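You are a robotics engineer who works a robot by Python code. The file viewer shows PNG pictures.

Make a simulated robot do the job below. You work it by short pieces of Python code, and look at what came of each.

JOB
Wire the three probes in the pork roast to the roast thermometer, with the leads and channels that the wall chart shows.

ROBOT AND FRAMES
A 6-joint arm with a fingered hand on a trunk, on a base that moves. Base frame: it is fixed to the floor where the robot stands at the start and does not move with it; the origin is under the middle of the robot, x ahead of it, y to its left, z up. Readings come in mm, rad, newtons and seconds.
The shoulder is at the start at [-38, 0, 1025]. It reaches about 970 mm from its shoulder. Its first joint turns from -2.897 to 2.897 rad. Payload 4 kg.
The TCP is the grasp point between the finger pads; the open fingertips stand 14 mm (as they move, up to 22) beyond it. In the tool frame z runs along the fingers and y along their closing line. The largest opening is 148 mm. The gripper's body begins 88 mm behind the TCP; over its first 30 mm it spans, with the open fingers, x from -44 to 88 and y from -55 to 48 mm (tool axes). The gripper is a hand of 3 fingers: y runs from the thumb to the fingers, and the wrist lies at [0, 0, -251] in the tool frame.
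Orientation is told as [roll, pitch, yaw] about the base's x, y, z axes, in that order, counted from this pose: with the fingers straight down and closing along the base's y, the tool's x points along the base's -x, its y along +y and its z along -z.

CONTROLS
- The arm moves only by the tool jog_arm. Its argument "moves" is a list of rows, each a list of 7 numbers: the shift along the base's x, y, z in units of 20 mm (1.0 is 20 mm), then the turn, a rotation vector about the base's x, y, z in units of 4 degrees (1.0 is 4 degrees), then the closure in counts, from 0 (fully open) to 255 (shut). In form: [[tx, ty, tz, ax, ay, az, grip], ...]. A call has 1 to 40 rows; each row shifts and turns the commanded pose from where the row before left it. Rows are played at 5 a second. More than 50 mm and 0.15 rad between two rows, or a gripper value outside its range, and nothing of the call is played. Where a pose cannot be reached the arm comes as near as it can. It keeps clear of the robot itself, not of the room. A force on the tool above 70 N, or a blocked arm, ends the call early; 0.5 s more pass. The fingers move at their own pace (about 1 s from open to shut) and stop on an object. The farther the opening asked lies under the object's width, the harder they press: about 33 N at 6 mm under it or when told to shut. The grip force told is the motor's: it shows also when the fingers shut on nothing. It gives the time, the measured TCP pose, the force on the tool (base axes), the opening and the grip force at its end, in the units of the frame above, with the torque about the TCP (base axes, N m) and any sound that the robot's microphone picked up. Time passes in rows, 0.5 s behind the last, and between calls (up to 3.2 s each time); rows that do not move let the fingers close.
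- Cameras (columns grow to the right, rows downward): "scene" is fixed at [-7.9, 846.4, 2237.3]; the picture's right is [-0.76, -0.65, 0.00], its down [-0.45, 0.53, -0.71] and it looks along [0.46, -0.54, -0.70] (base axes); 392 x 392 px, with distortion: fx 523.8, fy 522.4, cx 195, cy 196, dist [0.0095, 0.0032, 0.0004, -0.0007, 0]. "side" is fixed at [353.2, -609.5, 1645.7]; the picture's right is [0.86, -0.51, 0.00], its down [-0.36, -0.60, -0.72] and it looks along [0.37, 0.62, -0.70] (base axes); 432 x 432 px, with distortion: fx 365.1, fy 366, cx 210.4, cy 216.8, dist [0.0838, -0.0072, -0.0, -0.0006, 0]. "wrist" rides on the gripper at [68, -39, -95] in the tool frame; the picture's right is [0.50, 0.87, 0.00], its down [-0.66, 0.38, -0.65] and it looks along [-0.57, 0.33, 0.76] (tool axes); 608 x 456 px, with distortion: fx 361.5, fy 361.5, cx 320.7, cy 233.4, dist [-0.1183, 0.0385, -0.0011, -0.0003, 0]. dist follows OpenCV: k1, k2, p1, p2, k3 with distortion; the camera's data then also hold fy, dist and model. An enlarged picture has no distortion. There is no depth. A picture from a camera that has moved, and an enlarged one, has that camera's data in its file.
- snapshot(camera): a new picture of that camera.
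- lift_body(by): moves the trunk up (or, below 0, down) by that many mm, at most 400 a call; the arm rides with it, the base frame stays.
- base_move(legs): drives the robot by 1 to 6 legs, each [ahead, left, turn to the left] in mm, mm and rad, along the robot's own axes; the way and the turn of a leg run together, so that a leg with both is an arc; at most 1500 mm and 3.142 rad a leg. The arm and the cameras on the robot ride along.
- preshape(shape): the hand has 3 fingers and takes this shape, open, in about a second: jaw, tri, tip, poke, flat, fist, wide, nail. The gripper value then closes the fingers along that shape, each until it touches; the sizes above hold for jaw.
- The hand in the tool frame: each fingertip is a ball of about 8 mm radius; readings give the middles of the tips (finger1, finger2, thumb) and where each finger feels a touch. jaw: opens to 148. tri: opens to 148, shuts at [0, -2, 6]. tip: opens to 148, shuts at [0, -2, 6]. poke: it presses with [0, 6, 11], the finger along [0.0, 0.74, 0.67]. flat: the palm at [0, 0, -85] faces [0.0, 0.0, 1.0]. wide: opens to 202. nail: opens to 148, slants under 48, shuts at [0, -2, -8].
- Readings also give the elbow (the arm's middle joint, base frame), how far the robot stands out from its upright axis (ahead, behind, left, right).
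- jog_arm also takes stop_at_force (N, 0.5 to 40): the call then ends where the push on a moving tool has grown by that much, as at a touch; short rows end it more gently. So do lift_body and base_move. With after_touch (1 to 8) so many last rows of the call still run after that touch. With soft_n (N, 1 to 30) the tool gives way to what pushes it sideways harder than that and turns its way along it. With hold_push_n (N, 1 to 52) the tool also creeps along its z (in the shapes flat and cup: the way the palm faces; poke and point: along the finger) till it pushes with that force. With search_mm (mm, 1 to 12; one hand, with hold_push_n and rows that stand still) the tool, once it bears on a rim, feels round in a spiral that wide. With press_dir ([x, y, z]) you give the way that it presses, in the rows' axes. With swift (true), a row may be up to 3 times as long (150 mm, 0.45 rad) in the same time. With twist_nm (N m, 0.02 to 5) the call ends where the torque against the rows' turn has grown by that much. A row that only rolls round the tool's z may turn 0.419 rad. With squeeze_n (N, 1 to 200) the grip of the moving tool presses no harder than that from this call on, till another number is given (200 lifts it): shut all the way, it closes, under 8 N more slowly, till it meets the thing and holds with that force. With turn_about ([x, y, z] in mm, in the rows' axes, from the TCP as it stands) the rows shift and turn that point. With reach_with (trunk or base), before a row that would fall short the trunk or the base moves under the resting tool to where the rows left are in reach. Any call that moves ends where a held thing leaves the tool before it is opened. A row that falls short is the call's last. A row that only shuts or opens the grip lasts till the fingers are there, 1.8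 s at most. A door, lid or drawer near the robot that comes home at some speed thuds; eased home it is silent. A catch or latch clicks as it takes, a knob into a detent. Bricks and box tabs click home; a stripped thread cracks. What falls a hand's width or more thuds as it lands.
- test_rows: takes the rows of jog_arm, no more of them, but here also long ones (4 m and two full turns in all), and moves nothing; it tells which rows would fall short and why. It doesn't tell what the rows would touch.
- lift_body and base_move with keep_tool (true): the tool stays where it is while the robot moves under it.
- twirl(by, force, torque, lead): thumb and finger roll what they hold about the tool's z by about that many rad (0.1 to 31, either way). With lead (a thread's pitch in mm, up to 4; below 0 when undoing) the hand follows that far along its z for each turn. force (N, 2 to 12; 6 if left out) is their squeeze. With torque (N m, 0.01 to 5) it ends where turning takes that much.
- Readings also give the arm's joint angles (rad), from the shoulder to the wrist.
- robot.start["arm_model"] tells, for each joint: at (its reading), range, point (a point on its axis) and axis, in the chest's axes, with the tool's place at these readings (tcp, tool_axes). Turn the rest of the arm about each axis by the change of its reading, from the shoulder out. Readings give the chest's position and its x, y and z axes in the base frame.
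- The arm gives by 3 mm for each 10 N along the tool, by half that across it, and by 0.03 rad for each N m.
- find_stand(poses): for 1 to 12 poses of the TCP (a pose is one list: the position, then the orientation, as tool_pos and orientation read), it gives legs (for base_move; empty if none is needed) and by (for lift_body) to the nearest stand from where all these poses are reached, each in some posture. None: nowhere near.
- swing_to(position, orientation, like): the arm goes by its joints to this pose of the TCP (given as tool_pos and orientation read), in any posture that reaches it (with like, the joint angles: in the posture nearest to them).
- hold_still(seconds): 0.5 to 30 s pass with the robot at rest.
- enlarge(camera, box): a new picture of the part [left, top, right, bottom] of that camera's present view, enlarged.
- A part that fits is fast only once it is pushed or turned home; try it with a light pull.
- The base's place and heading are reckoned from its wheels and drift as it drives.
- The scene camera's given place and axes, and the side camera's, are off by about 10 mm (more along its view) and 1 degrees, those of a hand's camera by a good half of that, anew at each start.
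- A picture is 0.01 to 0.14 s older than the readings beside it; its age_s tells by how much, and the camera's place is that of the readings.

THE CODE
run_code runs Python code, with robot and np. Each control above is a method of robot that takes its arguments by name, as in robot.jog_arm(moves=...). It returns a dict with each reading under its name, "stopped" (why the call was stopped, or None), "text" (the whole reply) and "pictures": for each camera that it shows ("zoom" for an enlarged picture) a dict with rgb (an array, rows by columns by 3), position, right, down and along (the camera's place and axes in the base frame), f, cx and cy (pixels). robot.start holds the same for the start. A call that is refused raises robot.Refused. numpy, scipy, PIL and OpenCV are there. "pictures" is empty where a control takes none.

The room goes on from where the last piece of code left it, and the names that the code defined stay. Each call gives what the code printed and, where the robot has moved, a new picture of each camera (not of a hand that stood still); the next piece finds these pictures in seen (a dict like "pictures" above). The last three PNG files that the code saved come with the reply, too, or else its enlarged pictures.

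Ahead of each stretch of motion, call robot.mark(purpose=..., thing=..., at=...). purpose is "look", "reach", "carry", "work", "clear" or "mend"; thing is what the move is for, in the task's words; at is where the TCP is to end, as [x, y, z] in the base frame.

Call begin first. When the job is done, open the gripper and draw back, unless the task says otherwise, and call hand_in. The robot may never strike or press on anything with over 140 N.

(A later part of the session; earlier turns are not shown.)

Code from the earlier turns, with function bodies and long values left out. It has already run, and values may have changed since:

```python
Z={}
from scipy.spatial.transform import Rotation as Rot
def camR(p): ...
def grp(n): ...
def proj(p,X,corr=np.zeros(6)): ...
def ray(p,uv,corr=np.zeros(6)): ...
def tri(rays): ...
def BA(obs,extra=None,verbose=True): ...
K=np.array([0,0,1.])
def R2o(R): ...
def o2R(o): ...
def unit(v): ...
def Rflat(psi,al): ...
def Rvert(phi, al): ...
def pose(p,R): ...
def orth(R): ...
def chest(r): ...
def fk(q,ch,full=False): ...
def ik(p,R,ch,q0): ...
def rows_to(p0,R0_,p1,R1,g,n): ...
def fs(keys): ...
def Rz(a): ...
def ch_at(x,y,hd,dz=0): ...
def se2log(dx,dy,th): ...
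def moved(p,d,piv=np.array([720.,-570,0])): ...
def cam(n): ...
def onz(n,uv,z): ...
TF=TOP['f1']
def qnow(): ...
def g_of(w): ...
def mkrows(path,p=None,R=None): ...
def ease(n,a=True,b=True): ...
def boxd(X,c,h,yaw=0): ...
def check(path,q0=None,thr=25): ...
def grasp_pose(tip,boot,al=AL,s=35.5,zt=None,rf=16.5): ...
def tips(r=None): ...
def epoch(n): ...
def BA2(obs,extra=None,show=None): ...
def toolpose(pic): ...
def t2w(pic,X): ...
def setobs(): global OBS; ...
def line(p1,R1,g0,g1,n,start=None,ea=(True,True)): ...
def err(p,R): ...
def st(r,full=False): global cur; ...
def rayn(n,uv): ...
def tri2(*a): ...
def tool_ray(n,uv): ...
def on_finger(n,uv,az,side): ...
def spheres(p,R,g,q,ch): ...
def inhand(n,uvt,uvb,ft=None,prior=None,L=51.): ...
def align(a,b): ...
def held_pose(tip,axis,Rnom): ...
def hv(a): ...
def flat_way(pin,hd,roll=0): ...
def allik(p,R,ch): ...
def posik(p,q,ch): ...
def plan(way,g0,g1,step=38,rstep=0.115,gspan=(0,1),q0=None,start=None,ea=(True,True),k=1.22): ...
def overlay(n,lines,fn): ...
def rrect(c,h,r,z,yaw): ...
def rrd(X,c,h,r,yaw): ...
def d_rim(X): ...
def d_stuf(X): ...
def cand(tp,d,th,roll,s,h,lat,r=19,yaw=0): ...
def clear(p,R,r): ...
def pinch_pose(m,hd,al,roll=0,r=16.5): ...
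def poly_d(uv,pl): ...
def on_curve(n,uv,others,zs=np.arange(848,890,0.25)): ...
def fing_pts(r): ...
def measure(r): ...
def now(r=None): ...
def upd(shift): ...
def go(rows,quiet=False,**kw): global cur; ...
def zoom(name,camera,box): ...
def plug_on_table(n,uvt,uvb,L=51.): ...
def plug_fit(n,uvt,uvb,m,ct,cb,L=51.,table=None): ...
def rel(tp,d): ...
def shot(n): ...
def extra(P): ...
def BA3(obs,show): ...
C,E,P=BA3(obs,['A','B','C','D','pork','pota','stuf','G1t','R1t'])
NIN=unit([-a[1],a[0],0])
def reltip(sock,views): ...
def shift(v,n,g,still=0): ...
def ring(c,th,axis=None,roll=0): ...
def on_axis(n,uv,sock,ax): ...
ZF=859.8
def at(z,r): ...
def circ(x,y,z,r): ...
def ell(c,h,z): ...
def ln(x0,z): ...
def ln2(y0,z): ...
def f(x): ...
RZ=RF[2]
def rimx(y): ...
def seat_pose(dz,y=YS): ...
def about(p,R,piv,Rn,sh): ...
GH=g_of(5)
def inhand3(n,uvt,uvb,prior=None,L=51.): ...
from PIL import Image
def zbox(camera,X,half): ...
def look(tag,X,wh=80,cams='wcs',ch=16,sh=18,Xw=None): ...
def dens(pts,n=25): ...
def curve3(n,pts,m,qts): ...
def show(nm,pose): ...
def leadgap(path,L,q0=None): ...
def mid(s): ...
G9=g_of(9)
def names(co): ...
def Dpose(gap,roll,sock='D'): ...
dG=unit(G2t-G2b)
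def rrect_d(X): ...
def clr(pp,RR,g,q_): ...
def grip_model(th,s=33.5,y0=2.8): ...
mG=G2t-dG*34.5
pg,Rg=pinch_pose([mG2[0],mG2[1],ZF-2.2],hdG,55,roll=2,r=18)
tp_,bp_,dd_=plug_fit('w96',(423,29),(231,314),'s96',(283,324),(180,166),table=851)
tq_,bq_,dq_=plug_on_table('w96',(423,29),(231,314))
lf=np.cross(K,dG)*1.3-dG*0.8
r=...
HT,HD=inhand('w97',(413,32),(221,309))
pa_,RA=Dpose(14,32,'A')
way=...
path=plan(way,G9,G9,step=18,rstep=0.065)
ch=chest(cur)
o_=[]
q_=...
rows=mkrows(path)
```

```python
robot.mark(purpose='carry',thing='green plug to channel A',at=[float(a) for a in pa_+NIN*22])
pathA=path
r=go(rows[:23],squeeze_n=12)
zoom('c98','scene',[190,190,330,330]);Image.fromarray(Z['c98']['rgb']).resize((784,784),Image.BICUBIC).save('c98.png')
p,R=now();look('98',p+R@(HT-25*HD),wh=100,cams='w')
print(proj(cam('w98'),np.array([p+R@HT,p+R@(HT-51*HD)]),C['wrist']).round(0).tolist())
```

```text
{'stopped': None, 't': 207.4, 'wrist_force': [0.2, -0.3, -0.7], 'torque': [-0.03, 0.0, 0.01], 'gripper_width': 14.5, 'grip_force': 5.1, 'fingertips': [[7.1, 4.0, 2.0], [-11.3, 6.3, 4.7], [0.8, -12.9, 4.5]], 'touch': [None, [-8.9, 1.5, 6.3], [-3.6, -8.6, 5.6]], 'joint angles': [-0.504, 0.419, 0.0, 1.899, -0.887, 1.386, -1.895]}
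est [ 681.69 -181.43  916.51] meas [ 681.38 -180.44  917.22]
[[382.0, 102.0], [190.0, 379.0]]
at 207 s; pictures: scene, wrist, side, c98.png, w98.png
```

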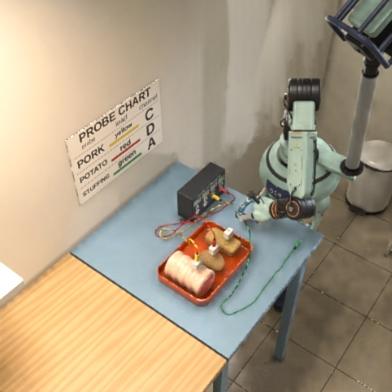

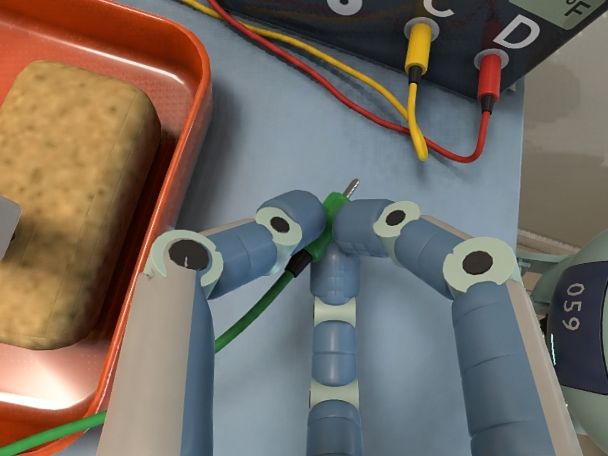

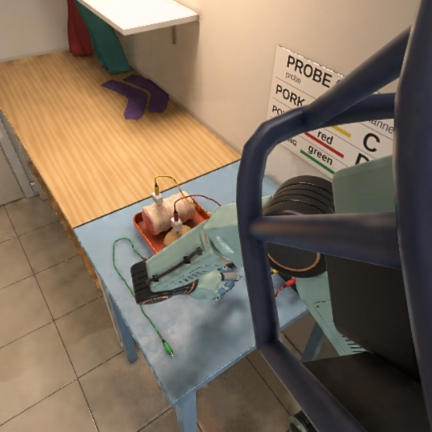

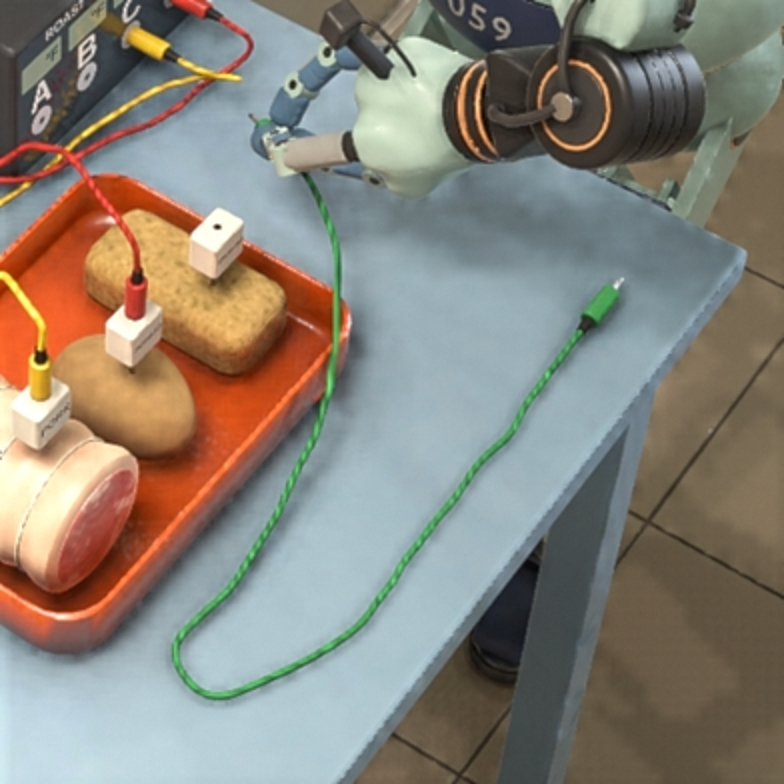

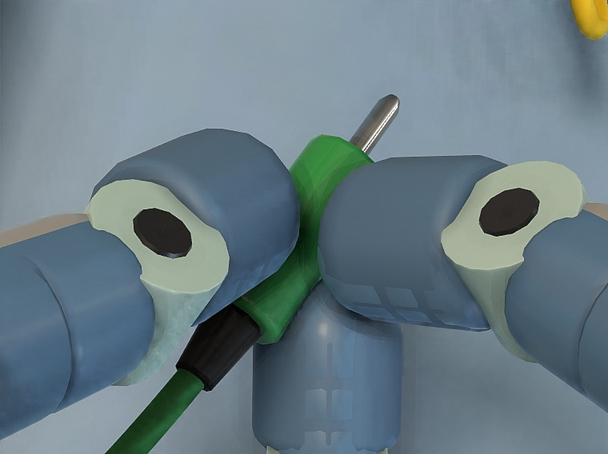

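```python
HT,HD=inhand('w98',(395,97),(190,379),prior=(HT,HD))
pa_,RA=Dpose(14,32,'A');print(pa_,RA[:,2])
way=[(np.array([745,-150,918]),RA,1),(pa_+np.array([-4,-10,8]),RA),(pa_,RA)]
path=plan(way,G9,G9,step=16,rstep=0.065)
check(path);print(clr(pa_,RA,G9,ik(pa_,RA,chest(cur),np.array([-0.32,0.41,2.08,-1.37,1.15,-1.96]))[0]))
r=go(mkrows(path))
look('99',P['A']-NIN*15,wh=110,ch=18,sh=30,Xw=P['A']-NIN*32)
p,R=now()
for c in 'wcs': print(c,proj(cam(c+'99'),np.array([P['A'],p+R@HT,p+R@(HT-51*HD)]),C[grp(c)]).round(0).tolist())
```

```text
inhand res [ 1.48 -0.38 -1.01] L 51.73779688018692
tip [11.06  5.97 34.  ] axis [0.54 0.3  0.79] virtual tip [ -0.36 -12.56  34.  ] virtual axis [-0.01 -0.62  0.79] pinch from tip [27.9, 35.0, 34.4]
[ 772.44 -118.89  899.09] [ 0.78  0.35 -0.53]
[[-0.5   0.42  1.9  -0.89  1.38 -1.89]
 [-0.41  0.32  2.16 -1.31  1.16 -1.96]
 [-0.33  0.36  2.13 -1.37  1.12 -1.97]
 [-0.31  0.39  2.1  -1.38  1.1  -1.96]]
rows 13 ikerr 0.0 max dq [0.04 0.02 0.04 0.07 0.04 0.01] minJ6 1.1 end q [-0.31  0.39  2.1  -1.38  1.1  -1.96]
{('fing', 'table'): (19, 12), ('fing', 'food'): (11, 12)}
{'rim': (3.4, 'fing'), 'table': (18.6, 'fing'), 'food': (10.8, 'fing')}
{'stopped': None, 't': 210.5, 'wrist_force': [-0.2, -2.6, -0.1], 'torque': [0.0, -0.01, 0.01], 'gripper_width': 14.3, 'grip_force': 6.6, 'fingertips': [[7.1, 4.0, 2.0], [-11.1, 8.4, 5.1], [0.0, -12.0, 5.2]], 'touch': [None, [-8.7, 2.5, 5.9], [-4.4, -8.1, 5.5]], 'joint angles': [-0.312, 0.384, 0.0, 2.103, -1.379, 1.1, -1.974]}
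est [ 772.31 -119.47  898.82] meas [ 772.02 -120.82  898.19]
w [[403.0, 100.0], [361.0, 161.0], [179.0, 412.0]]
c [[155.0, 177.0], [191.0, 197.0], [320.0, 266.0]]
s [[244.0, 201.0], [215.0, 218.0], [109.0, 277.0]]
at 210 s; pictures: scene, wrist, side, w99.png, c99.png, s99.png
```

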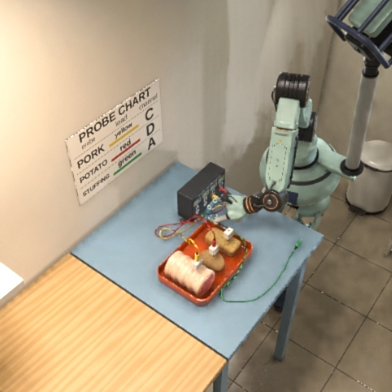

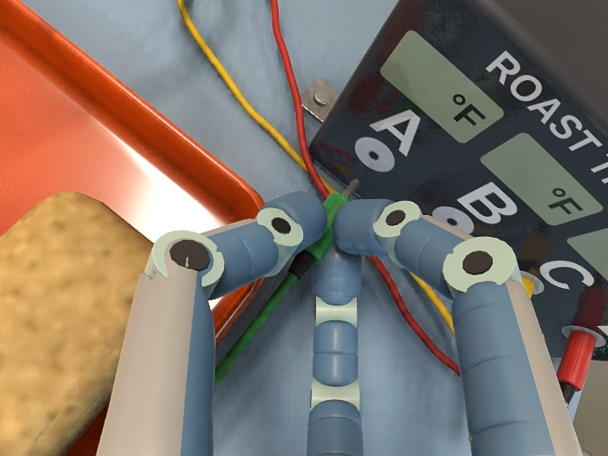

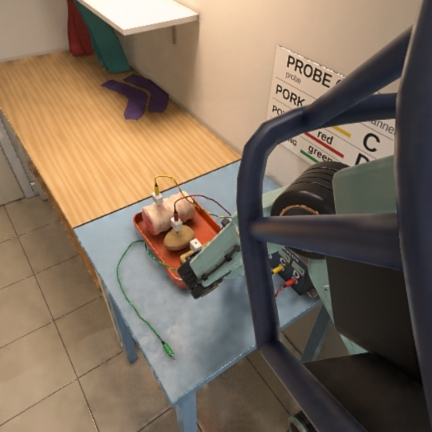

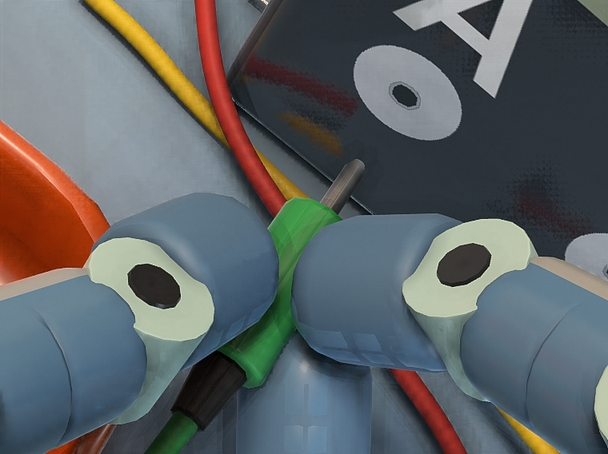

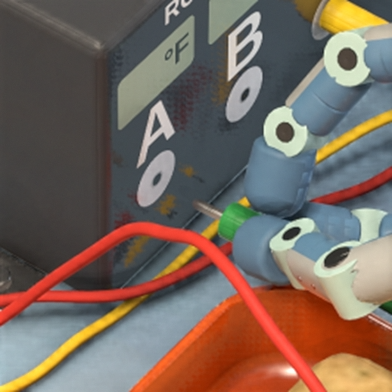

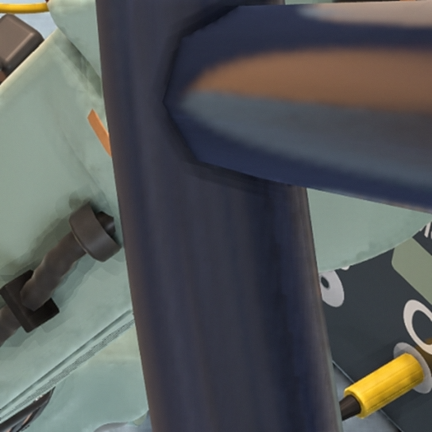

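```python
zoom('w100','wrist',[170,220,370,370]);Image.fromarray(Z['w100']['rgb']).save('w100.png')
zoom('c100','scene',[195,205,275,285]);Image.fromarray(Z['c100']['rgb']).resize((784,784),Image.BICUBIC).save('c100.png')
zoom('s100','side',[110,215,230,335]);Image.fromarray(Z['s100']['rgb']).resize((864,864),Image.BICUBIC).save('s100.png')
ta,da=inhand('w99',(360,162),(184,420),prior=(HT,HD))
p,R=now();print(p+R@ta-P['A'],R@da)
X=reltip(P['A'],[('w99',(360,162),(404,95)),('c99',(194,203),(156,178))])
for n,uv,us in (('w99',(360,162),(404,95)),('c99',(194,203),(156,178))):
    off_=proj(cam(n),P['A'],C[grp(n)])-np.array(us);print(n,on_axis(n,np.array(uv)+off_,P['A'],NIN))
print(tips())
```

```text
inhand res [ 0.33  0.26 -0.54] L 51.16265678835757
tip [10.78  6.03 34.16] axis [0.55 0.27 0.79] virtual tip [ -0.17 -12.35  34.16] virtual axis [-0.04 -0.62  0.79] pinch from tip [27.9, 34.3, 33.7]
[-14.16  -0.93  -0.67] [1.   0.06 0.02]
tip-socket [-14.08  -1.35  -2.59] res [0.26, 0.79]
w99 (-15.5, array([ 0. , -0.7,  0.1]))
c99 (-16.1, array([-0. ,  0.9, -0.7]))
[[ 778.69 -123.73  903.94]
 [ 772.86 -128.34  886.48]
 [ 771.98 -108.29  898.17]]
at 210 s; pictures: w100.png, c100.png, s100.png
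```

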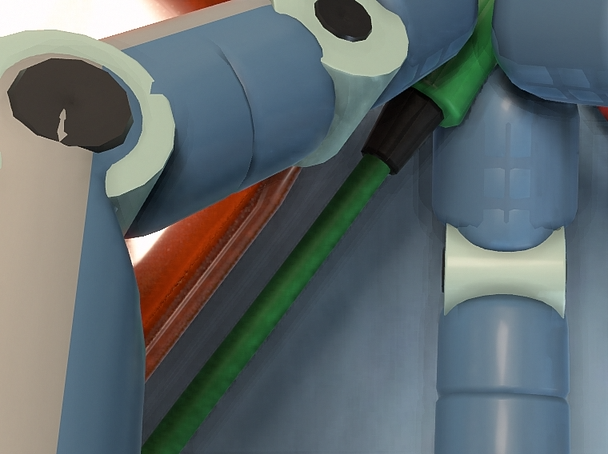

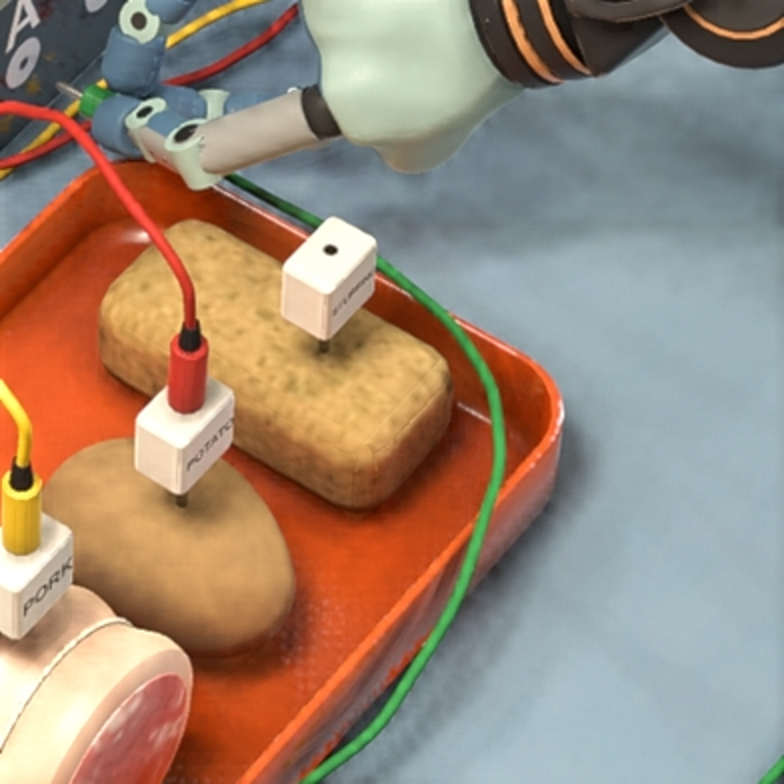

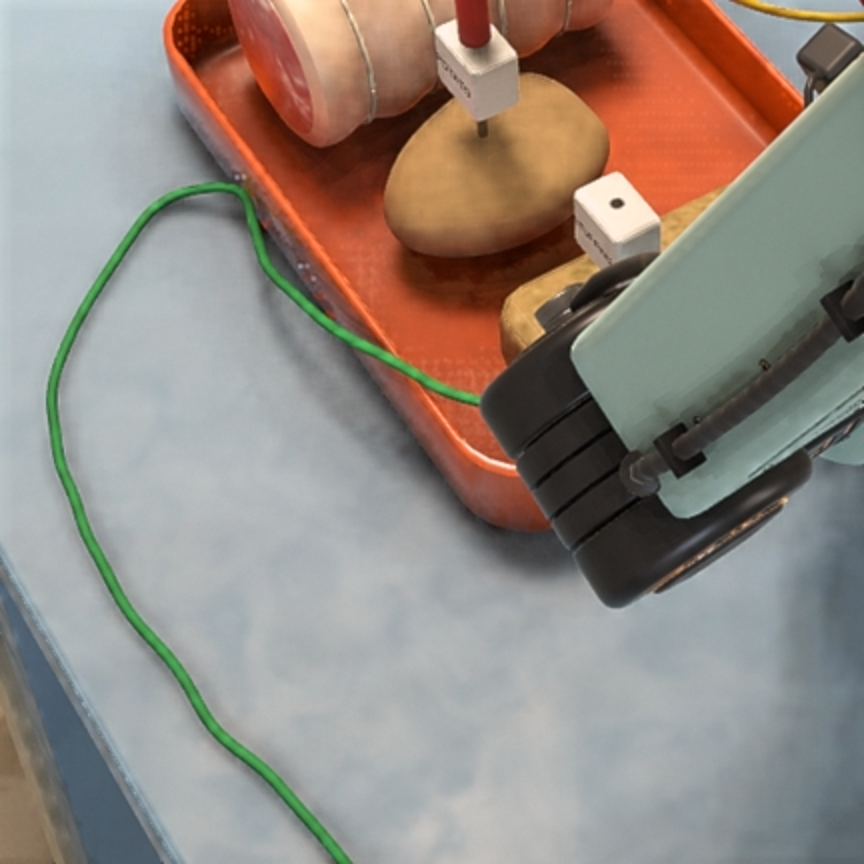

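```python
HT,HD=ta,da
r=go(shift(NIN*11+np.array([0,0,1.3]),3,G9))
look('101',P['A']-NIN*12,wh=90,ch=14,cams='wc',Xw=P['A']-NIN*24)
p,R=now()
for c in 'wc': print(c,proj(cam(c+'101'),np.array([P['A'],p+R@HT,p+R@(HT-51*HD)]),C[grp(c)]).round(0).tolist())
```

```text
{'stopped': None, 't': 211.5, 'wrist_force': [0.1, 0.7, 0.5], 'torque': [-0.01, -0.01, 0.03], 'gripper_width': 12.9, 'grip_force': 5.6, 'fingertips': [[5.6, 3.3, 2.9], [-11.2, 7.5, 4.3], [0.5, -13.0, 5.0]], 'touch': [None, [-9.6, 0.8, 6.0], [-4.1, -8.7, 5.9]], 'joint angles': [-0.284, 0.372, 0.0, 2.117, -1.401, 1.084, -1.974]}
est [ 783.57 -119.08  899.95] meas [ 784.35 -118.94  899.45]
w [[402.0, 89.0], [394.0, 105.0], [178.0, 422.0]]
c [[157.0, 173.0], [168.0, 176.0], [335.0, 264.0]]
at 212 s; pictures: scene, wrist, side, w101.png, c101.png
```

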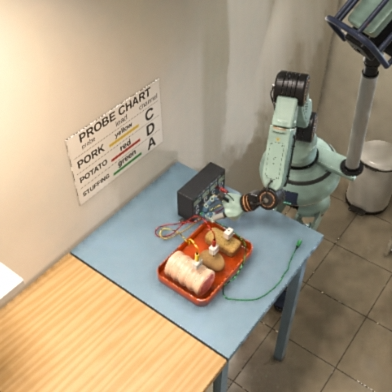

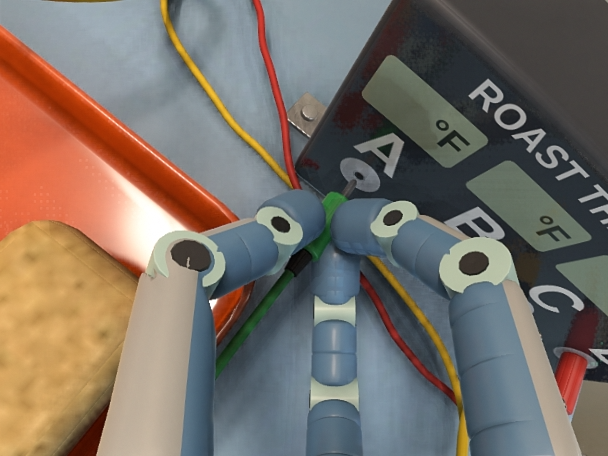

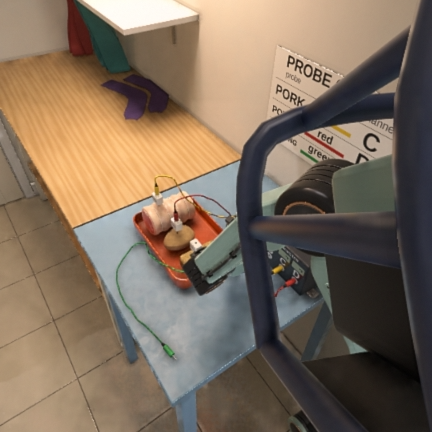

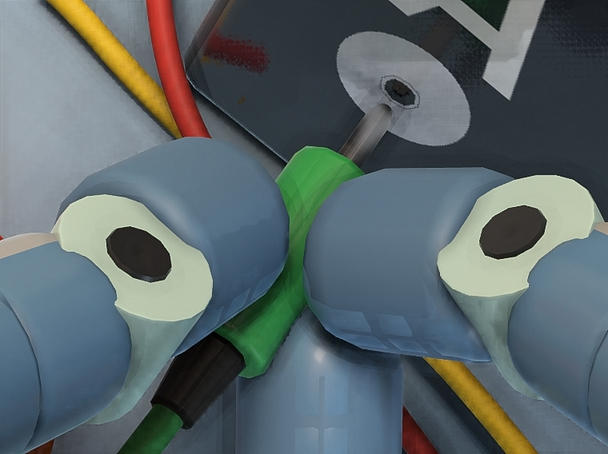

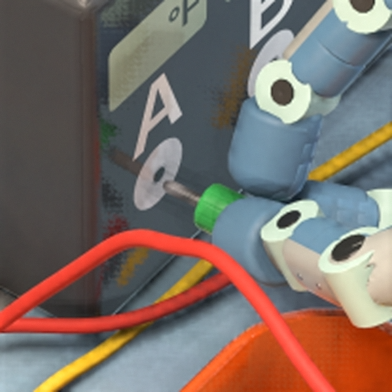

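```python
ta,da=inhand('w101',(387,105),(171,415),prior=(HT,HD))
p,R=now();print(p+R@ta-P['A'],R@da)
X=reltip(P['A'],[('w101',(387,105),(400,92)),('c101',(165,184),(159,174))])
for n,uv,us in (('w101',(387,105),(400,92)),('c101',(165,184),(159,174))):
    off_=proj(cam(n),P['A'],C[grp(n)])-np.array(us);print(n,on_axis(n,np.array(uv)+off_,P['A'],NIN))
print(rayn('w101',(387,105))[1],rayn('c101',(165,184))[1])
```

```text
inhand res [-0.65 -0.07  0.03] L 50.67521975431815
tip [10.08  5.41 34.65] axis [0.54 0.29 0.79] virtual tip [ -0.36 -11.44  34.65] virtual axis [-0.02 -0.61  0.79] pinch from tip [28.2, 34.9, 33.9]
[-3.12  0.2  -0.29] [1.   0.06 0.  ]
tip-socket [-1.76  0.15 -1.91] res [0.13, 0.4]
w101 (-2.8, array([-0. ,  0.4, -0. ]))
c101 (-2.8, array([-0. ,  1.2, -0.9]))
[ 0.54 -0.06 -0.84] [ 0.43 -0.54 -0.73]
at 212 s; pictures: none, as the robot has not moved
```

```python
HT,HD=ta,da
p,R=now()
SK=P['A']+((p+R@HT-P['A'])-np.array([-2.2,0.25,-1.6]))
pn,Rn=held_pose(SK-NIN*1.8,unit(NIN+0.3*(R@HD-NIN)),R)
robot.mark(purpose='work',thing='start the green plug in channel A',at=[float(a) for a in pn+NIN*10])
rows=mkrows([(pn,Rn,G9)])+shift(NIN*10.3,5,G9)
r=go(rows,stop_at_force=3.5)
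look('102',P['A']-NIN*12,wh=90,ch=14,cams='wc',Xw=P['A']-NIN*20)
p,R=now()
for c in 'wc': print(c,proj(cam(c+'102'),np.array([P['A'],p+R@(HT-13.5*HD),p+R@(HT-51*HD)]),C[grp(c)]).round(0).tolist())
```

```text
{'stopped': "stopped in row 6: the force on the tool changed by as much as was asked; the commanded pose now lies on the row's line, as far along as the tool got", 't': 213.5, 'wrist_force': [-0.4, -0.5, 0.1], 'torque': [0.01, 0.04, 0.03], 'gripper_width': 12.8, 'grip_force': 9.5, 'fingertips': [[2.8, 2.1, -0.2], [-9.8, 6.7, 3.4], [0.2, -12.4, 4.1]], 'touch': [None, [-9.3, 1.5, 5.0], [-2.4, -7.1, 4.7]], 'joint angles': [-0.269, 0.368, 0.0, 2.11, -1.393, 1.082, -1.984]}
est [ 791.73 -119.36  902.62] meas [ 791.73 -119.36  902.62]
w [[383.0, 108.0], [362.0, 153.0], [197.0, 391.0]]
c [[157.0, 173.0], [186.0, 179.0], [307.0, 244.0]]
at 213 s; pictures: scene, wrist, side, w102.png, c102.png
```

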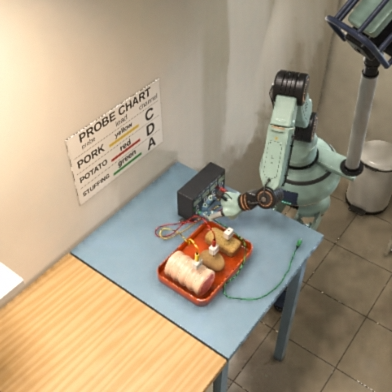

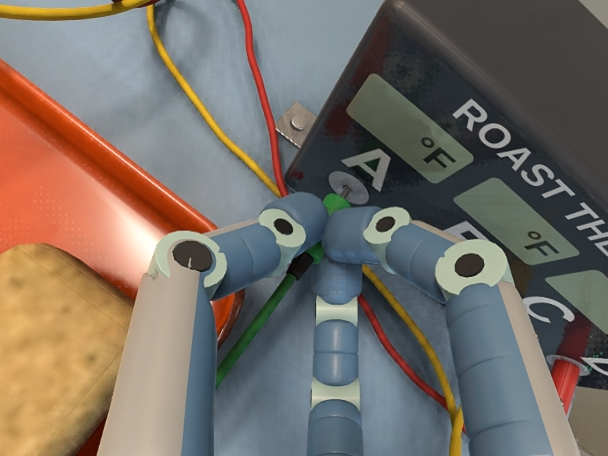

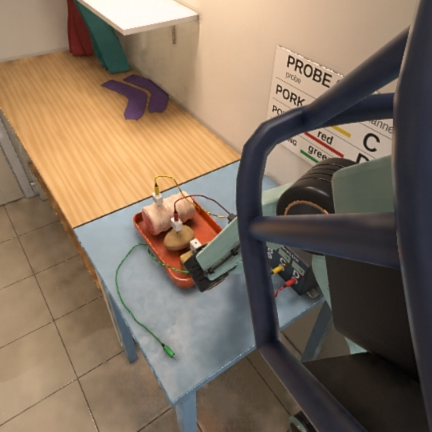

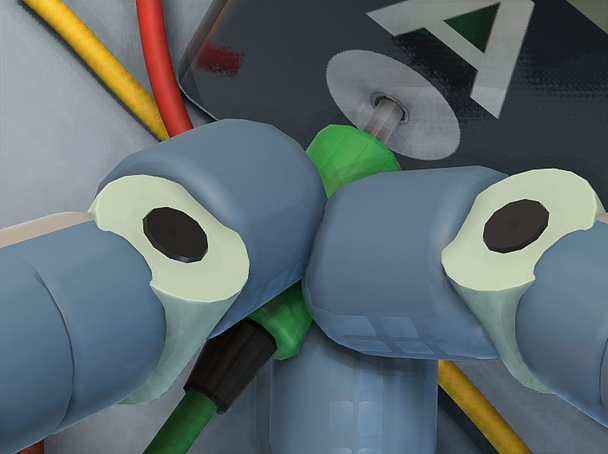

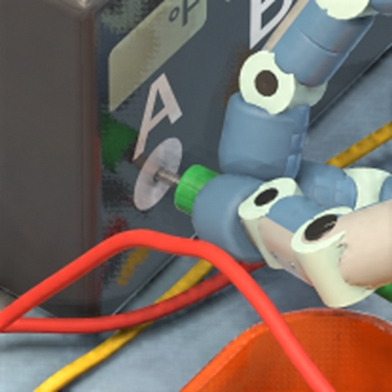

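```python
for n,uv,us,s_ in (('w102',(201,401),(389,107),51),('c102',(186,186),(159,174),13.5)):
    off_=proj(cam(n),P['A'],C[grp(n)])-np.array(us);a_,b_=on_axis(n,np.array(uv)+off_,P['A'],NIN);print(n,'depth',s_+a_,b_)
print(tips()-P['A'])
p,R=now();print(p+R@HT-SK,R@HD)
print(cur['text'])
```

```text
w102 depth 4.5 [ 0.1 -2.1  0.2]
c102 depth 5.4 [ 0.  -0.5  0.4]
[[-27.5  -10.34  15.55]
 [-30.01 -14.44   2.52]
 [-30.22   4.51  12.82]]
[ 6.07 -0.66  0.97] [ 1.    0.04 -0.  ]
t: 213.5
tool_pos: [791.2, -119.9, 903.1]
orientation: [-0.221, 0.995, -2.998]
wrist_force: [-0.4, -0.5, 0.1]
torque: [0.01, 0.04, 0.03]
gripper_width: 12.8
grip_force: 9.5
shape: tip
fingertips: [[2.8, 2.1, -0.2], [-9.8, 6.7, 3.4], [0.2, -12.4, 4.1]]
touch: [-, [-9.3, 1.5, 5.0], [-2.4, -7.1, 4.7]]
joint angles: [-0.269, 0.368, 0.0, 2.11, -1.393, 1.082, -1.984]
elbow: [666.2, -384.8, 1323.0]
joints allow a turn about the tool's z of: [4.887, -0.873]
trunk travel left (down, up): [-175.0, 142.0]
robot x, y, heading: [721.7, -566.3, 1.616]
stands out: [489.0, 313.0, 359.0, 260.0]
chest position: [725.8, -634.0, 1031.2]
chest axes: [[-0.0463, 0.9812, -0.1875], [-0.9989, -0.0471, -0.0001], [-0.009, 0.1873, 0.9823]]
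stopped in row 6: the force on the tool changed by as much as was asked; the commanded pose now lies on the row's line, as far along as the tool got
at 213 s; pictures: none, as the robot has not moved
```

```python
def rect_d(X):
    c=np.array([668.9,36.5]);a=np.radians(1.65);u=np.array([np.cos(a),np.sin(a)]);v=np.array([-u[1],u[0]])
    q=np.abs([(X[:2]-c)@u,(X[:2]-c)@v])-np.array([98.3,145.3])
    dd=np.linalg.norm(np.maximum(q,0))+min(max(q),0)
    return np.hypot(max(abs(dd)-1.8,0),max(X[2]-RZ,0))
HTs,HDs=HT.copy(),HD.copy()
SK=P['A']+np.array([0,-0.5,0])
def Apose(depth,roll): return held_pose(SK+NIN*depth,NIN,Rot.from_rotvec(NIN*np.radians(roll)).as_matrix()@Rflat(1.8,60)@TF)
for th in (28,31,34):
  HT,HD=grip_model(th,s=34.5,y0=2.0)
  for roll in (32,37):
    for dep,g in ((5,g_of(19)),(5,GH),(13.5,GH)):
        pp,RR=Apose(dep,roll);q_=ik(pp,RR,chest(cur),qnow())[0];S=spheres(pp,RR,g,q_,chest(cur))
        print(th,roll,dep,pp.round(1),{k:v[0] for k,v in clr(pp,RR,g,q_).items()},round(min(rect_d(X)-s for _,X,s in S),1))
HT,HD=HTs,HDs
```

```text
28 32 5 [ 789.3 -114.9  893. ] {'rim': 1.1, 'thermo': 8.6, 'table': 4.8, 'food': 7.3} 1.1
28 32 5 [ 789.3 -114.9  893. ] {'rim': 0.9, 'thermo': 11.2, 'table': 5.8, 'food': 7.5} 0.7
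28 32 13.5 [ 797.8 -114.6  893. ] {'rim': 4.8, 'thermo': 2.7, 'table': 5.8, 'food': 12.3} 3.7
28 37 5 [ 789.3 -115.2  892.8] {'rim': 3.4, 'thermo': 8.6, 'table': 1.7, 'food': 9.8} 3.4
28 37 5 [ 789.3 -115.2  892.8] {'rim': 2.8, 'thermo': 11.2, 'table': 2.7, 'food': 9.9} 2.6
28 37 13.5 [ 797.8 -114.9  892.8] {'rim': 6.4, 'thermo': 2.7, 'table': 2.7, 'food': 14.3} 5.2
31 32 5 [ 789.5 -115.   893.2] {'rim': 2.0, 'thermo': 7.7, 'table': 7.0, 'food': 9.1} 2.0
31 32 5 [ 789.5 -115.   893.2] {'rim': 1.7, 'thermo': 10.6, 'table': 7.9, 'food': 9.2} 1.5
31 32 13.5 [ 798.  -114.7  893.2] {'rim': 5.4, 'thermo': 2.1, 'table': 7.9, 'food': 15.2} 4.3
31 37 5 [ 789.5 -115.3  893. ] {'rim': 4.2, 'thermo': 7.7, 'table': 3.8, 'food': 11.6} 4.2
31 37 5 [ 789.5 -115.3  893. ] {'rim': 3.6, 'thermo': 10.6, 'table': 4.7, 'food': 11.6} 3.4
31 37 13.5 [ 798. -115.  893.] {'rim': 7.0, 'thermo': 2.1, 'table': 4.7, 'food': 17.1} 5.8
34 32 5 [ 789.7 -115.1  893.3] {'rim': 2.9, 'thermo': 6.9, 'table': 9.2, 'food': 11.0} 2.9
34 32 5 [ 789.7 -115.1  893.3] {'rim': 2.6, 'thermo': 10.0, 'table': 10.0, 'food': 11.1} 2.3
34 32 13.5 [ 798.2 -114.8  893.3] {'rim': 6.1, 'thermo': 1.5, 'table': 10.0, 'food': 16.7} 4.9
34 37 5 [ 789.7 -115.4  893.1] {'rim': 5.1, 'thermo': 6.9, 'table': 5.8, 'food': 13.5} 5.0
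34 37 5 [ 789.7 -115.4  893.1] {'rim': 4.4, 'thermo': 10.0, 'table': 6.7, 'food': 13.5} 4.2
34 37 13.5 [ 798.2 -115.1  893.1] {'rim': 7.7, 'thermo': 1.5, 'table': 6.7, 'food': 18.6} 6.4
at 213 s; pictures: none, as the robot has not moved
```

```python
HT,HD=grip_model(31,s=34.5,y0=2.0)
pn,Rn=Apose(5,35);p,R=now();print(pn-p,np.degrees(Rot.from_matrix(Rn@R.T).magnitude()))
G20=g_of(20)
robot.mark(purpose='work',thing='regrip the green plug with three fingers in channel A',at=[float(a) for a in pn])
r=go(mkrows([(p,R,G20)]+line(pn,Rn,G20,G20,3)),squeeze_n=6,stop_at_force=6)
look('103',P['A']-NIN*12,wh=90,ch=14,cams='wc',Xw=P['A']-NIN*20)
p,R=now()
for c in 'wc': print(c,proj(cam(c+'103'),np.array([P['A'],P['A']-NIN*8.5,P['A']-NIN*46]),C[grp(c)]).round(0).tolist())
```

```text
[-2.24  4.2  -9.56] 7.77915134321893
{'stopped': None, 't': 215.2, 'wrist_force': [0.3, 0.2, 0.2], 'torque': [0.01, 0.01, -0.01], 'gripper_width': 19.8, 'grip_force': 0.1, 'fingertips': [[14.1, 7.7, 4.8], [-14.9, 8.8, 6.0], [-0.4, -17.0, 6.0]], 'joint angles': [-0.302, 0.483, 0.0, 2.058, -1.428, 1.225, -1.855]}
est [ 789.41 -114.85  892.36] meas [ 789.34 -114.55  891.69]
w [[359.0, 117.0], [331.0, 165.0], [189.0, 408.0]]
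c [[157.0, 173.0], [184.0, 188.0], [305.0, 254.0]]
at 215 s; pictures: scene, wrist, side, w103.png, c103.png
```

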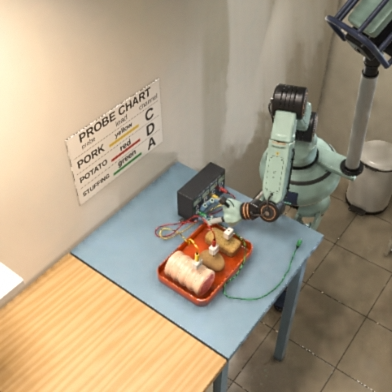

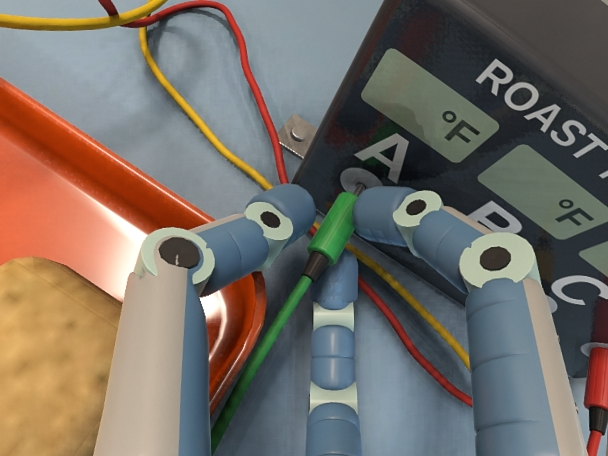

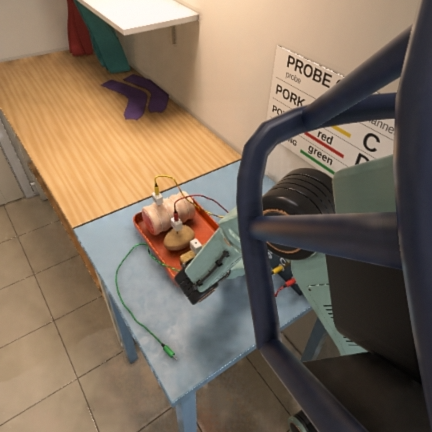

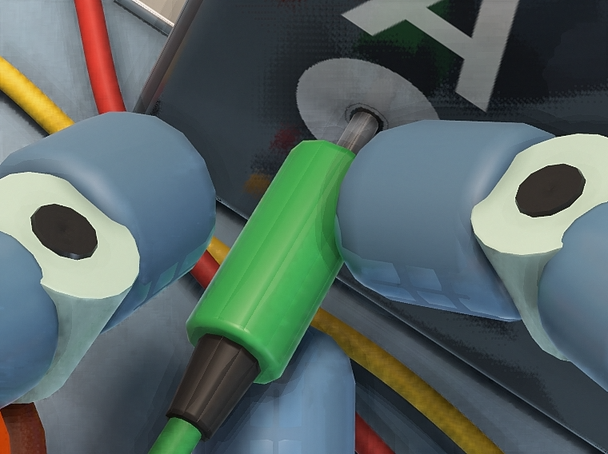

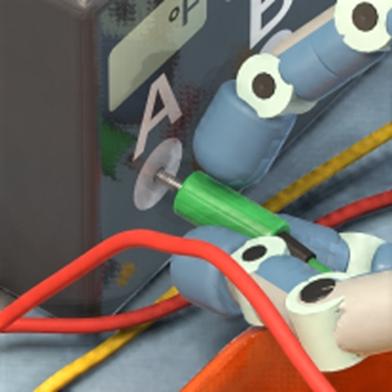

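```python
Xb=reltip(P['A'],[('w103',(189,422),(366,119)),('c103',(310,258),(159,174))])
for n,uv,us,s_ in (('w103',(189,422),(366,119),51),('c103',(310,258),(159,174),51),('c103',(186,189),(159,174),13.5)):
    off_=proj(cam(n),P['A'],C[grp(n)])-np.array(us);a_,b_=on_axis(n,np.array(uv)+off_,P['A'],NIN);print(n,'depth',s_+a_,b_)
rel(SK+NIN*4.5,NIN)
```

```text
tip-socket [-47.38  -1.46  -0.33] res [0.09, 0.26]
w103 depth 3.3999999999999986 [-0.  0. -0.]
c103 depth 3.799999999999997 [-0.   0.1 -0.1]
c103 depth 5.0 [-0.  0. -0.]
f1 s 23.2 left -8.1 up 12.2
f2 s 34.7 left -8.2 up -14.5
th s 34.8 left 16.2 up 2.3
at 215 s; pictures: none, as the robot has not moved
```

```python
p,R=now()
robot.mark(purpose='work',thing='press the green plug into channel A',at=[float(a) for a in p+NIN*11])
r=go(shift(np.array([0,0.2,0.5]),1,g_of(12))+shift(NIN*1.2,1,GH)+[[0,0,0,0,0,0,GH]],squeeze_n=22)
if r['grip_force']>10 and np.linalg.norm(r['wrist_force'])<12:
    r=go(shift(NIN*14.5,6,GH),stop_at_force=20)
look('104',P['A']-NIN*12,wh=90,ch=14,cams='wc',Xw=P['A']-NIN*14)
```

```text
{'stopped': None, 't': 216.6, 'wrist_force': [-0.2, -2.6, 3.6], 'torque': [-0.01, -0.09, -0.09], 'gripper_width': 14.5, 'grip_force': 21.5, 'fingertips': [[10.3, 6.7, 4.1], [-9.9, 7.5, 3.6], [1.0, -11.3, 4.7]], 'touch': [[8.3, 4.9, 11.6], [-7.3, 2.7, 3.9], [-0.5, -6.9, 2.7]], 'joint angles': [-0.302, 0.482, 0.0, 2.059, -1.426, 1.23, -1.857]}
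est [ 790.49 -114.66  893.12] meas [ 790.27 -114.75  893.62]
{'stopped': None, 't': 218.3, 'wrist_force': [-9.6, -4.7, 5.5], 'torque': [-0.01, -0.14, -0.14], 'gripper_width': 15.2, 'grip_force': 21.6, 'fingertips': [[10.2, 6.8, 3.5], [-10.6, 5.8, 4.3], [1.0, -11.3, 4.7]], 'touch': [[6.7, 5.2, 10.8], [-6.6, 3.1, 4.3], [-1.5, -7.8, 2.8]], 'joint angles': [-0.278, 0.476, 0.0, 2.07, -1.449, 1.216, -1.854], 'heard': 'snap'}
est [ 803.69 -114.27  893.01] meas [ 800.35 -114.41  892.71]
at 218 s; pictures: scene, wrist, side, w104.png, c104.png
```

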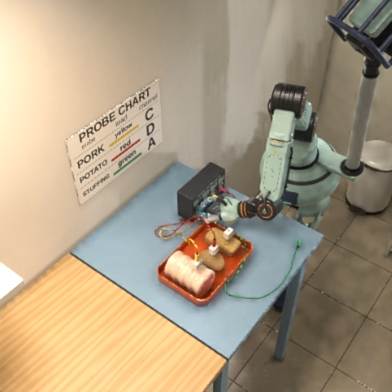

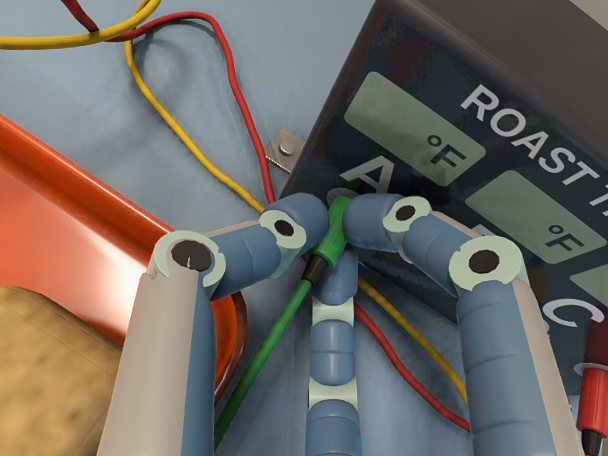

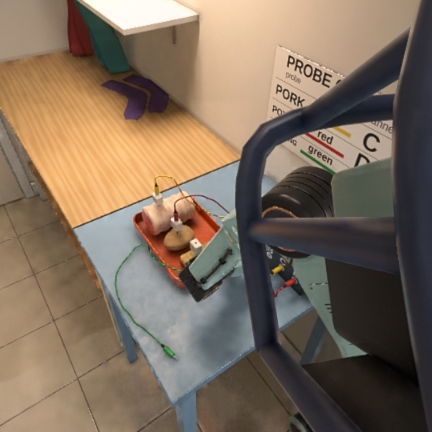

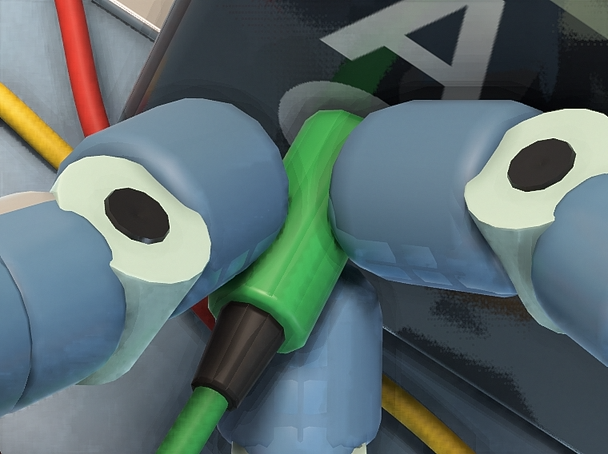

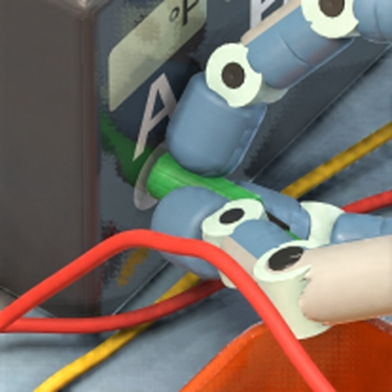

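```python
p,R=now()
robot.mark(purpose='work',thing='light pull on the green plug in channel A',at=[float(a) for a in p-NIN*7])
r=go(shift(-NIN*6.9+np.array([0,-0.7,0.8]),2,GH,still=2))
zoom('c105','scene',[275,222,319,266]);Image.fromarray(Z['c105']['rgb']).resize((784,784),Image.BICUBIC).save('c105.png')
zoom('s105','side',[140,322,192,374]);Image.fromarray(Z['s105']['rgb']).resize((864,864),Image.BICUBIC).save('s105.png')
zoom('c106','scene',[150,170,330,350]);Image.fromarray(Z['c106']['rgb']).resize((784,784),Image.BICUBIC).save('c106.png')
```

```text
{'stopped': None, 't': 219.2, 'wrist_force': [5.1, -1.0, 0.6], 'mean force': [3.89, -1.4, 1.12], 'torque': [0.0, -0.14, -0.09], 'gripper_width': 14.8, 'grip_force': 22.1, 'fingertips': [[10.2, 6.8, 3.5], [-10.2, 6.2, 3.9], [1.0, -11.3, 4.7]], 'touch': [[7.4, 4.9, 10.9], [-6.5, 3.7, 4.0], [-1.1, -6.8, 2.4]], 'joint angles': [-0.283, 0.476, 0.0, 2.068, -1.442, 1.22, -1.855]}
est [ 797.53 -115.05  893.75] meas [ 799.88 -114.64  893.56]
at 219 s; pictures: scene, wrist, side, c105.png, s105.png, c106.png
```

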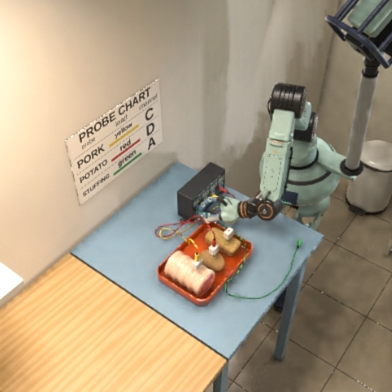

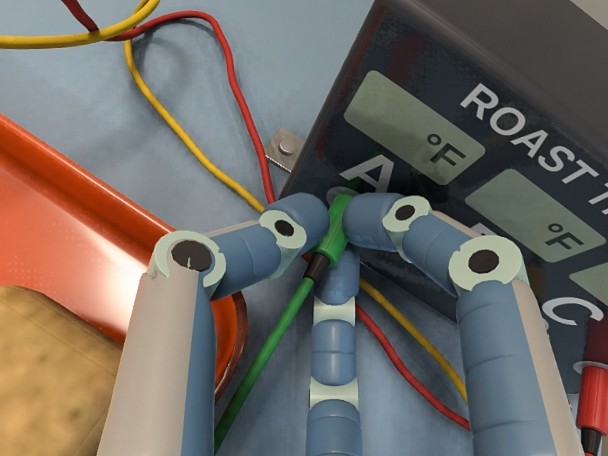

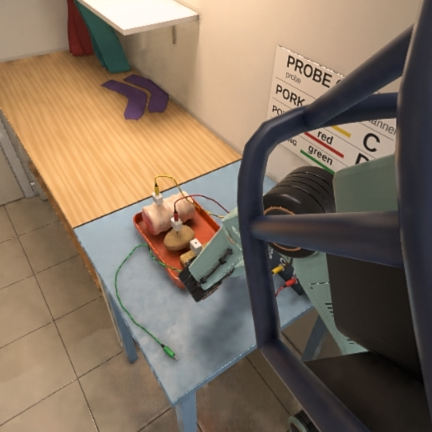

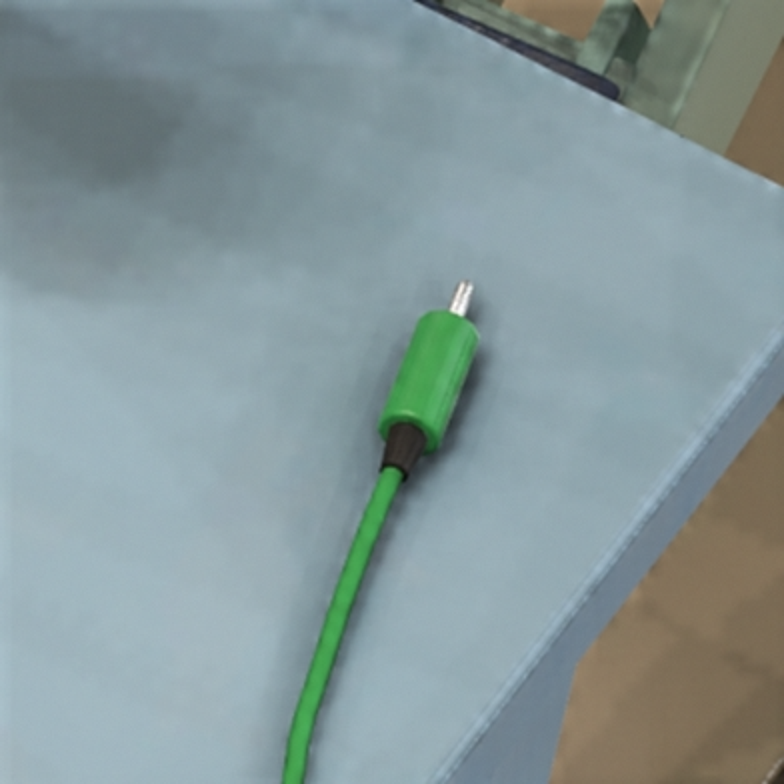

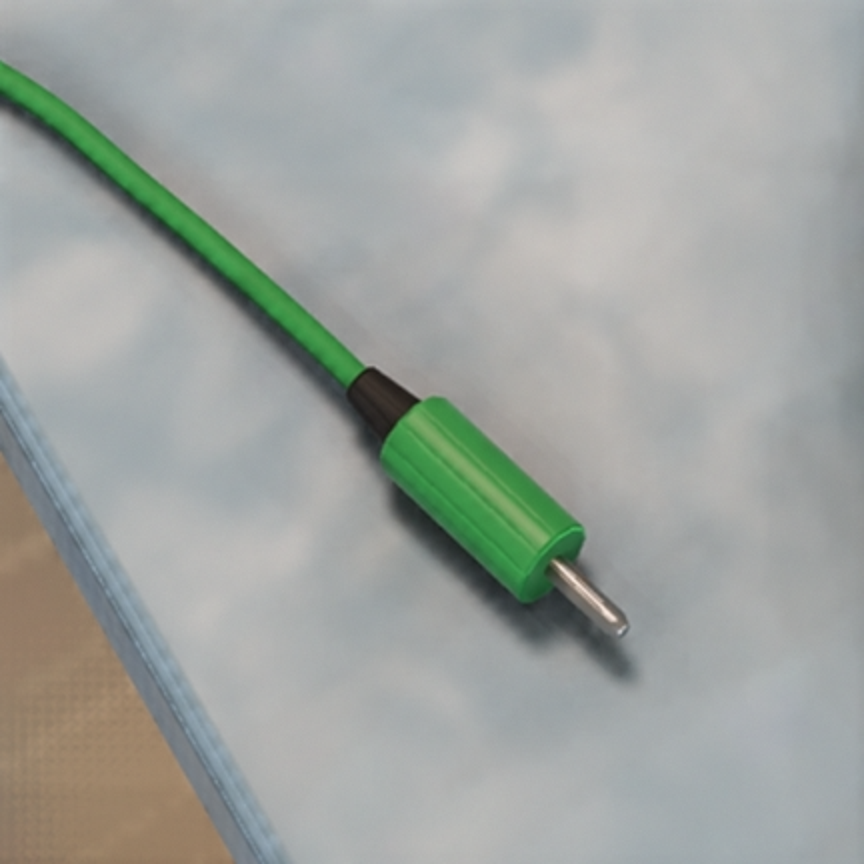

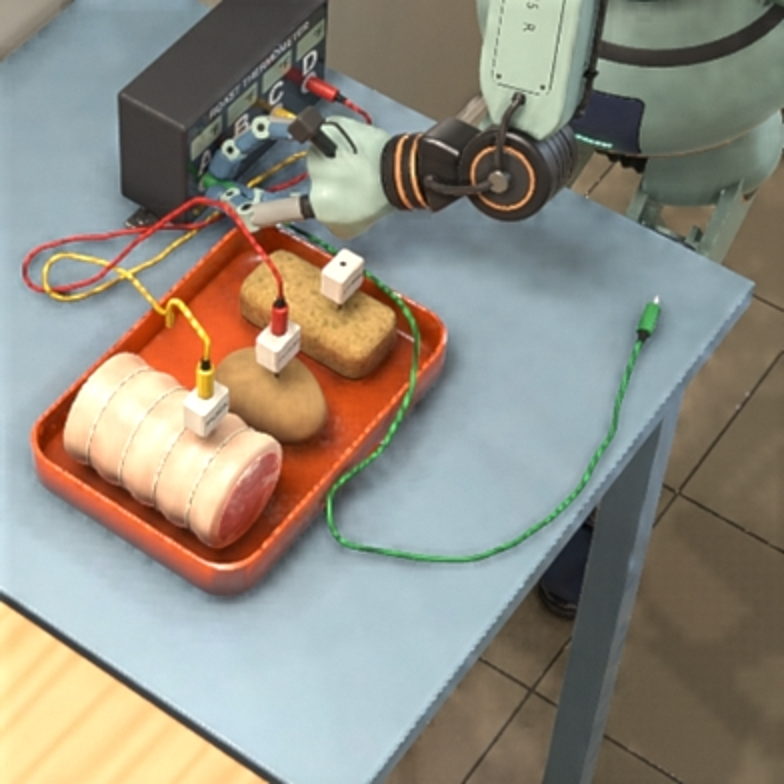

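```python
o_={}
for nm,a,b in (('G1t',(467,283),(623,631)),('G1b',(394,473),(358,380))):
    a=np.array(a)/2;b=np.array(b)/2
    o_[nm]=tri2(('c105',a),('s105',b))[0];print(nm,onz('c105',a,857),onz('s105',b,857),tri2(('c105',a),('s105',b)))
G1t,G1b=o_['G1t'],o_['G1b'];dG=unit((G1t-G1b)*[1,1,0]);hdG=np.degrees(np.arctan2(dG[1],dG[0]));print(hdG,np.linalg.norm(G1t-G1b))
mG=G1t-dG*34.0+np.array([0.4,-0.8,0])
ch=chest(cur)
show('G1',pinch_pose([mG[0],mG[1],ZF],hdG,55,roll=2,r=18))
for phi in (-150,-130,-110,-90,-70):
    Rv_=Rvert(phi,54)@TF;pp=P['stuf']+K*14-Rv_@np.array([10,5,34.5]);print(phi,allik(pp,Rv_,ch))
```

```text
G1t [ 483.68 -261.97  857.  ] [ 484.59 -262.78  857.  ] (array([ 484.32, -262.57,  856.31]), [0.39, 0.39])
G1b [ 469.98 -212.41  857.  ] [ 470.9  -212.68  857.  ] (array([ 470.51, -212.65,  856.72]), [0.43, 0.43])
-74.54325505606576 51.794722835641274
G1 [ 475.4 -230.9  870.6]
    [-0.45  0.87  1.13  0.12  1.9  -1.83]
-150 [array([-0.41,  0.26,  1.68, -0.8 ,  1.13, -0.2 ]), array([-0.41,  0.26,  1.68,  2.35, -1.13,  2.94])]
-130 [array([-0.38,  0.13,  1.87, -0.88,  0.86, -0.42]), array([-0.38,  0.13,  1.87,  2.26, -0.86,  2.72])]
-110 [array([-0.3 ,  0.03,  2.02, -0.88,  0.57, -0.75]), array([-0.3 ,  0.03,  2.02,  2.26, -0.57,  2.39])]
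-90 [array([-0.16, -0.03,  2.09, -0.49,  0.31, -1.48]), array([-0.16, -0.03,  2.09,  2.65, -0.31,  1.66])]
-70 [array([-0.  , -0.03,  2.08,  0.55,  0.34, -2.87]), array([-0.  , -0.03,  2.08, -2.59, -0.34,  0.28])]
at 219 s; pictures: none, as the robot has not moved
```

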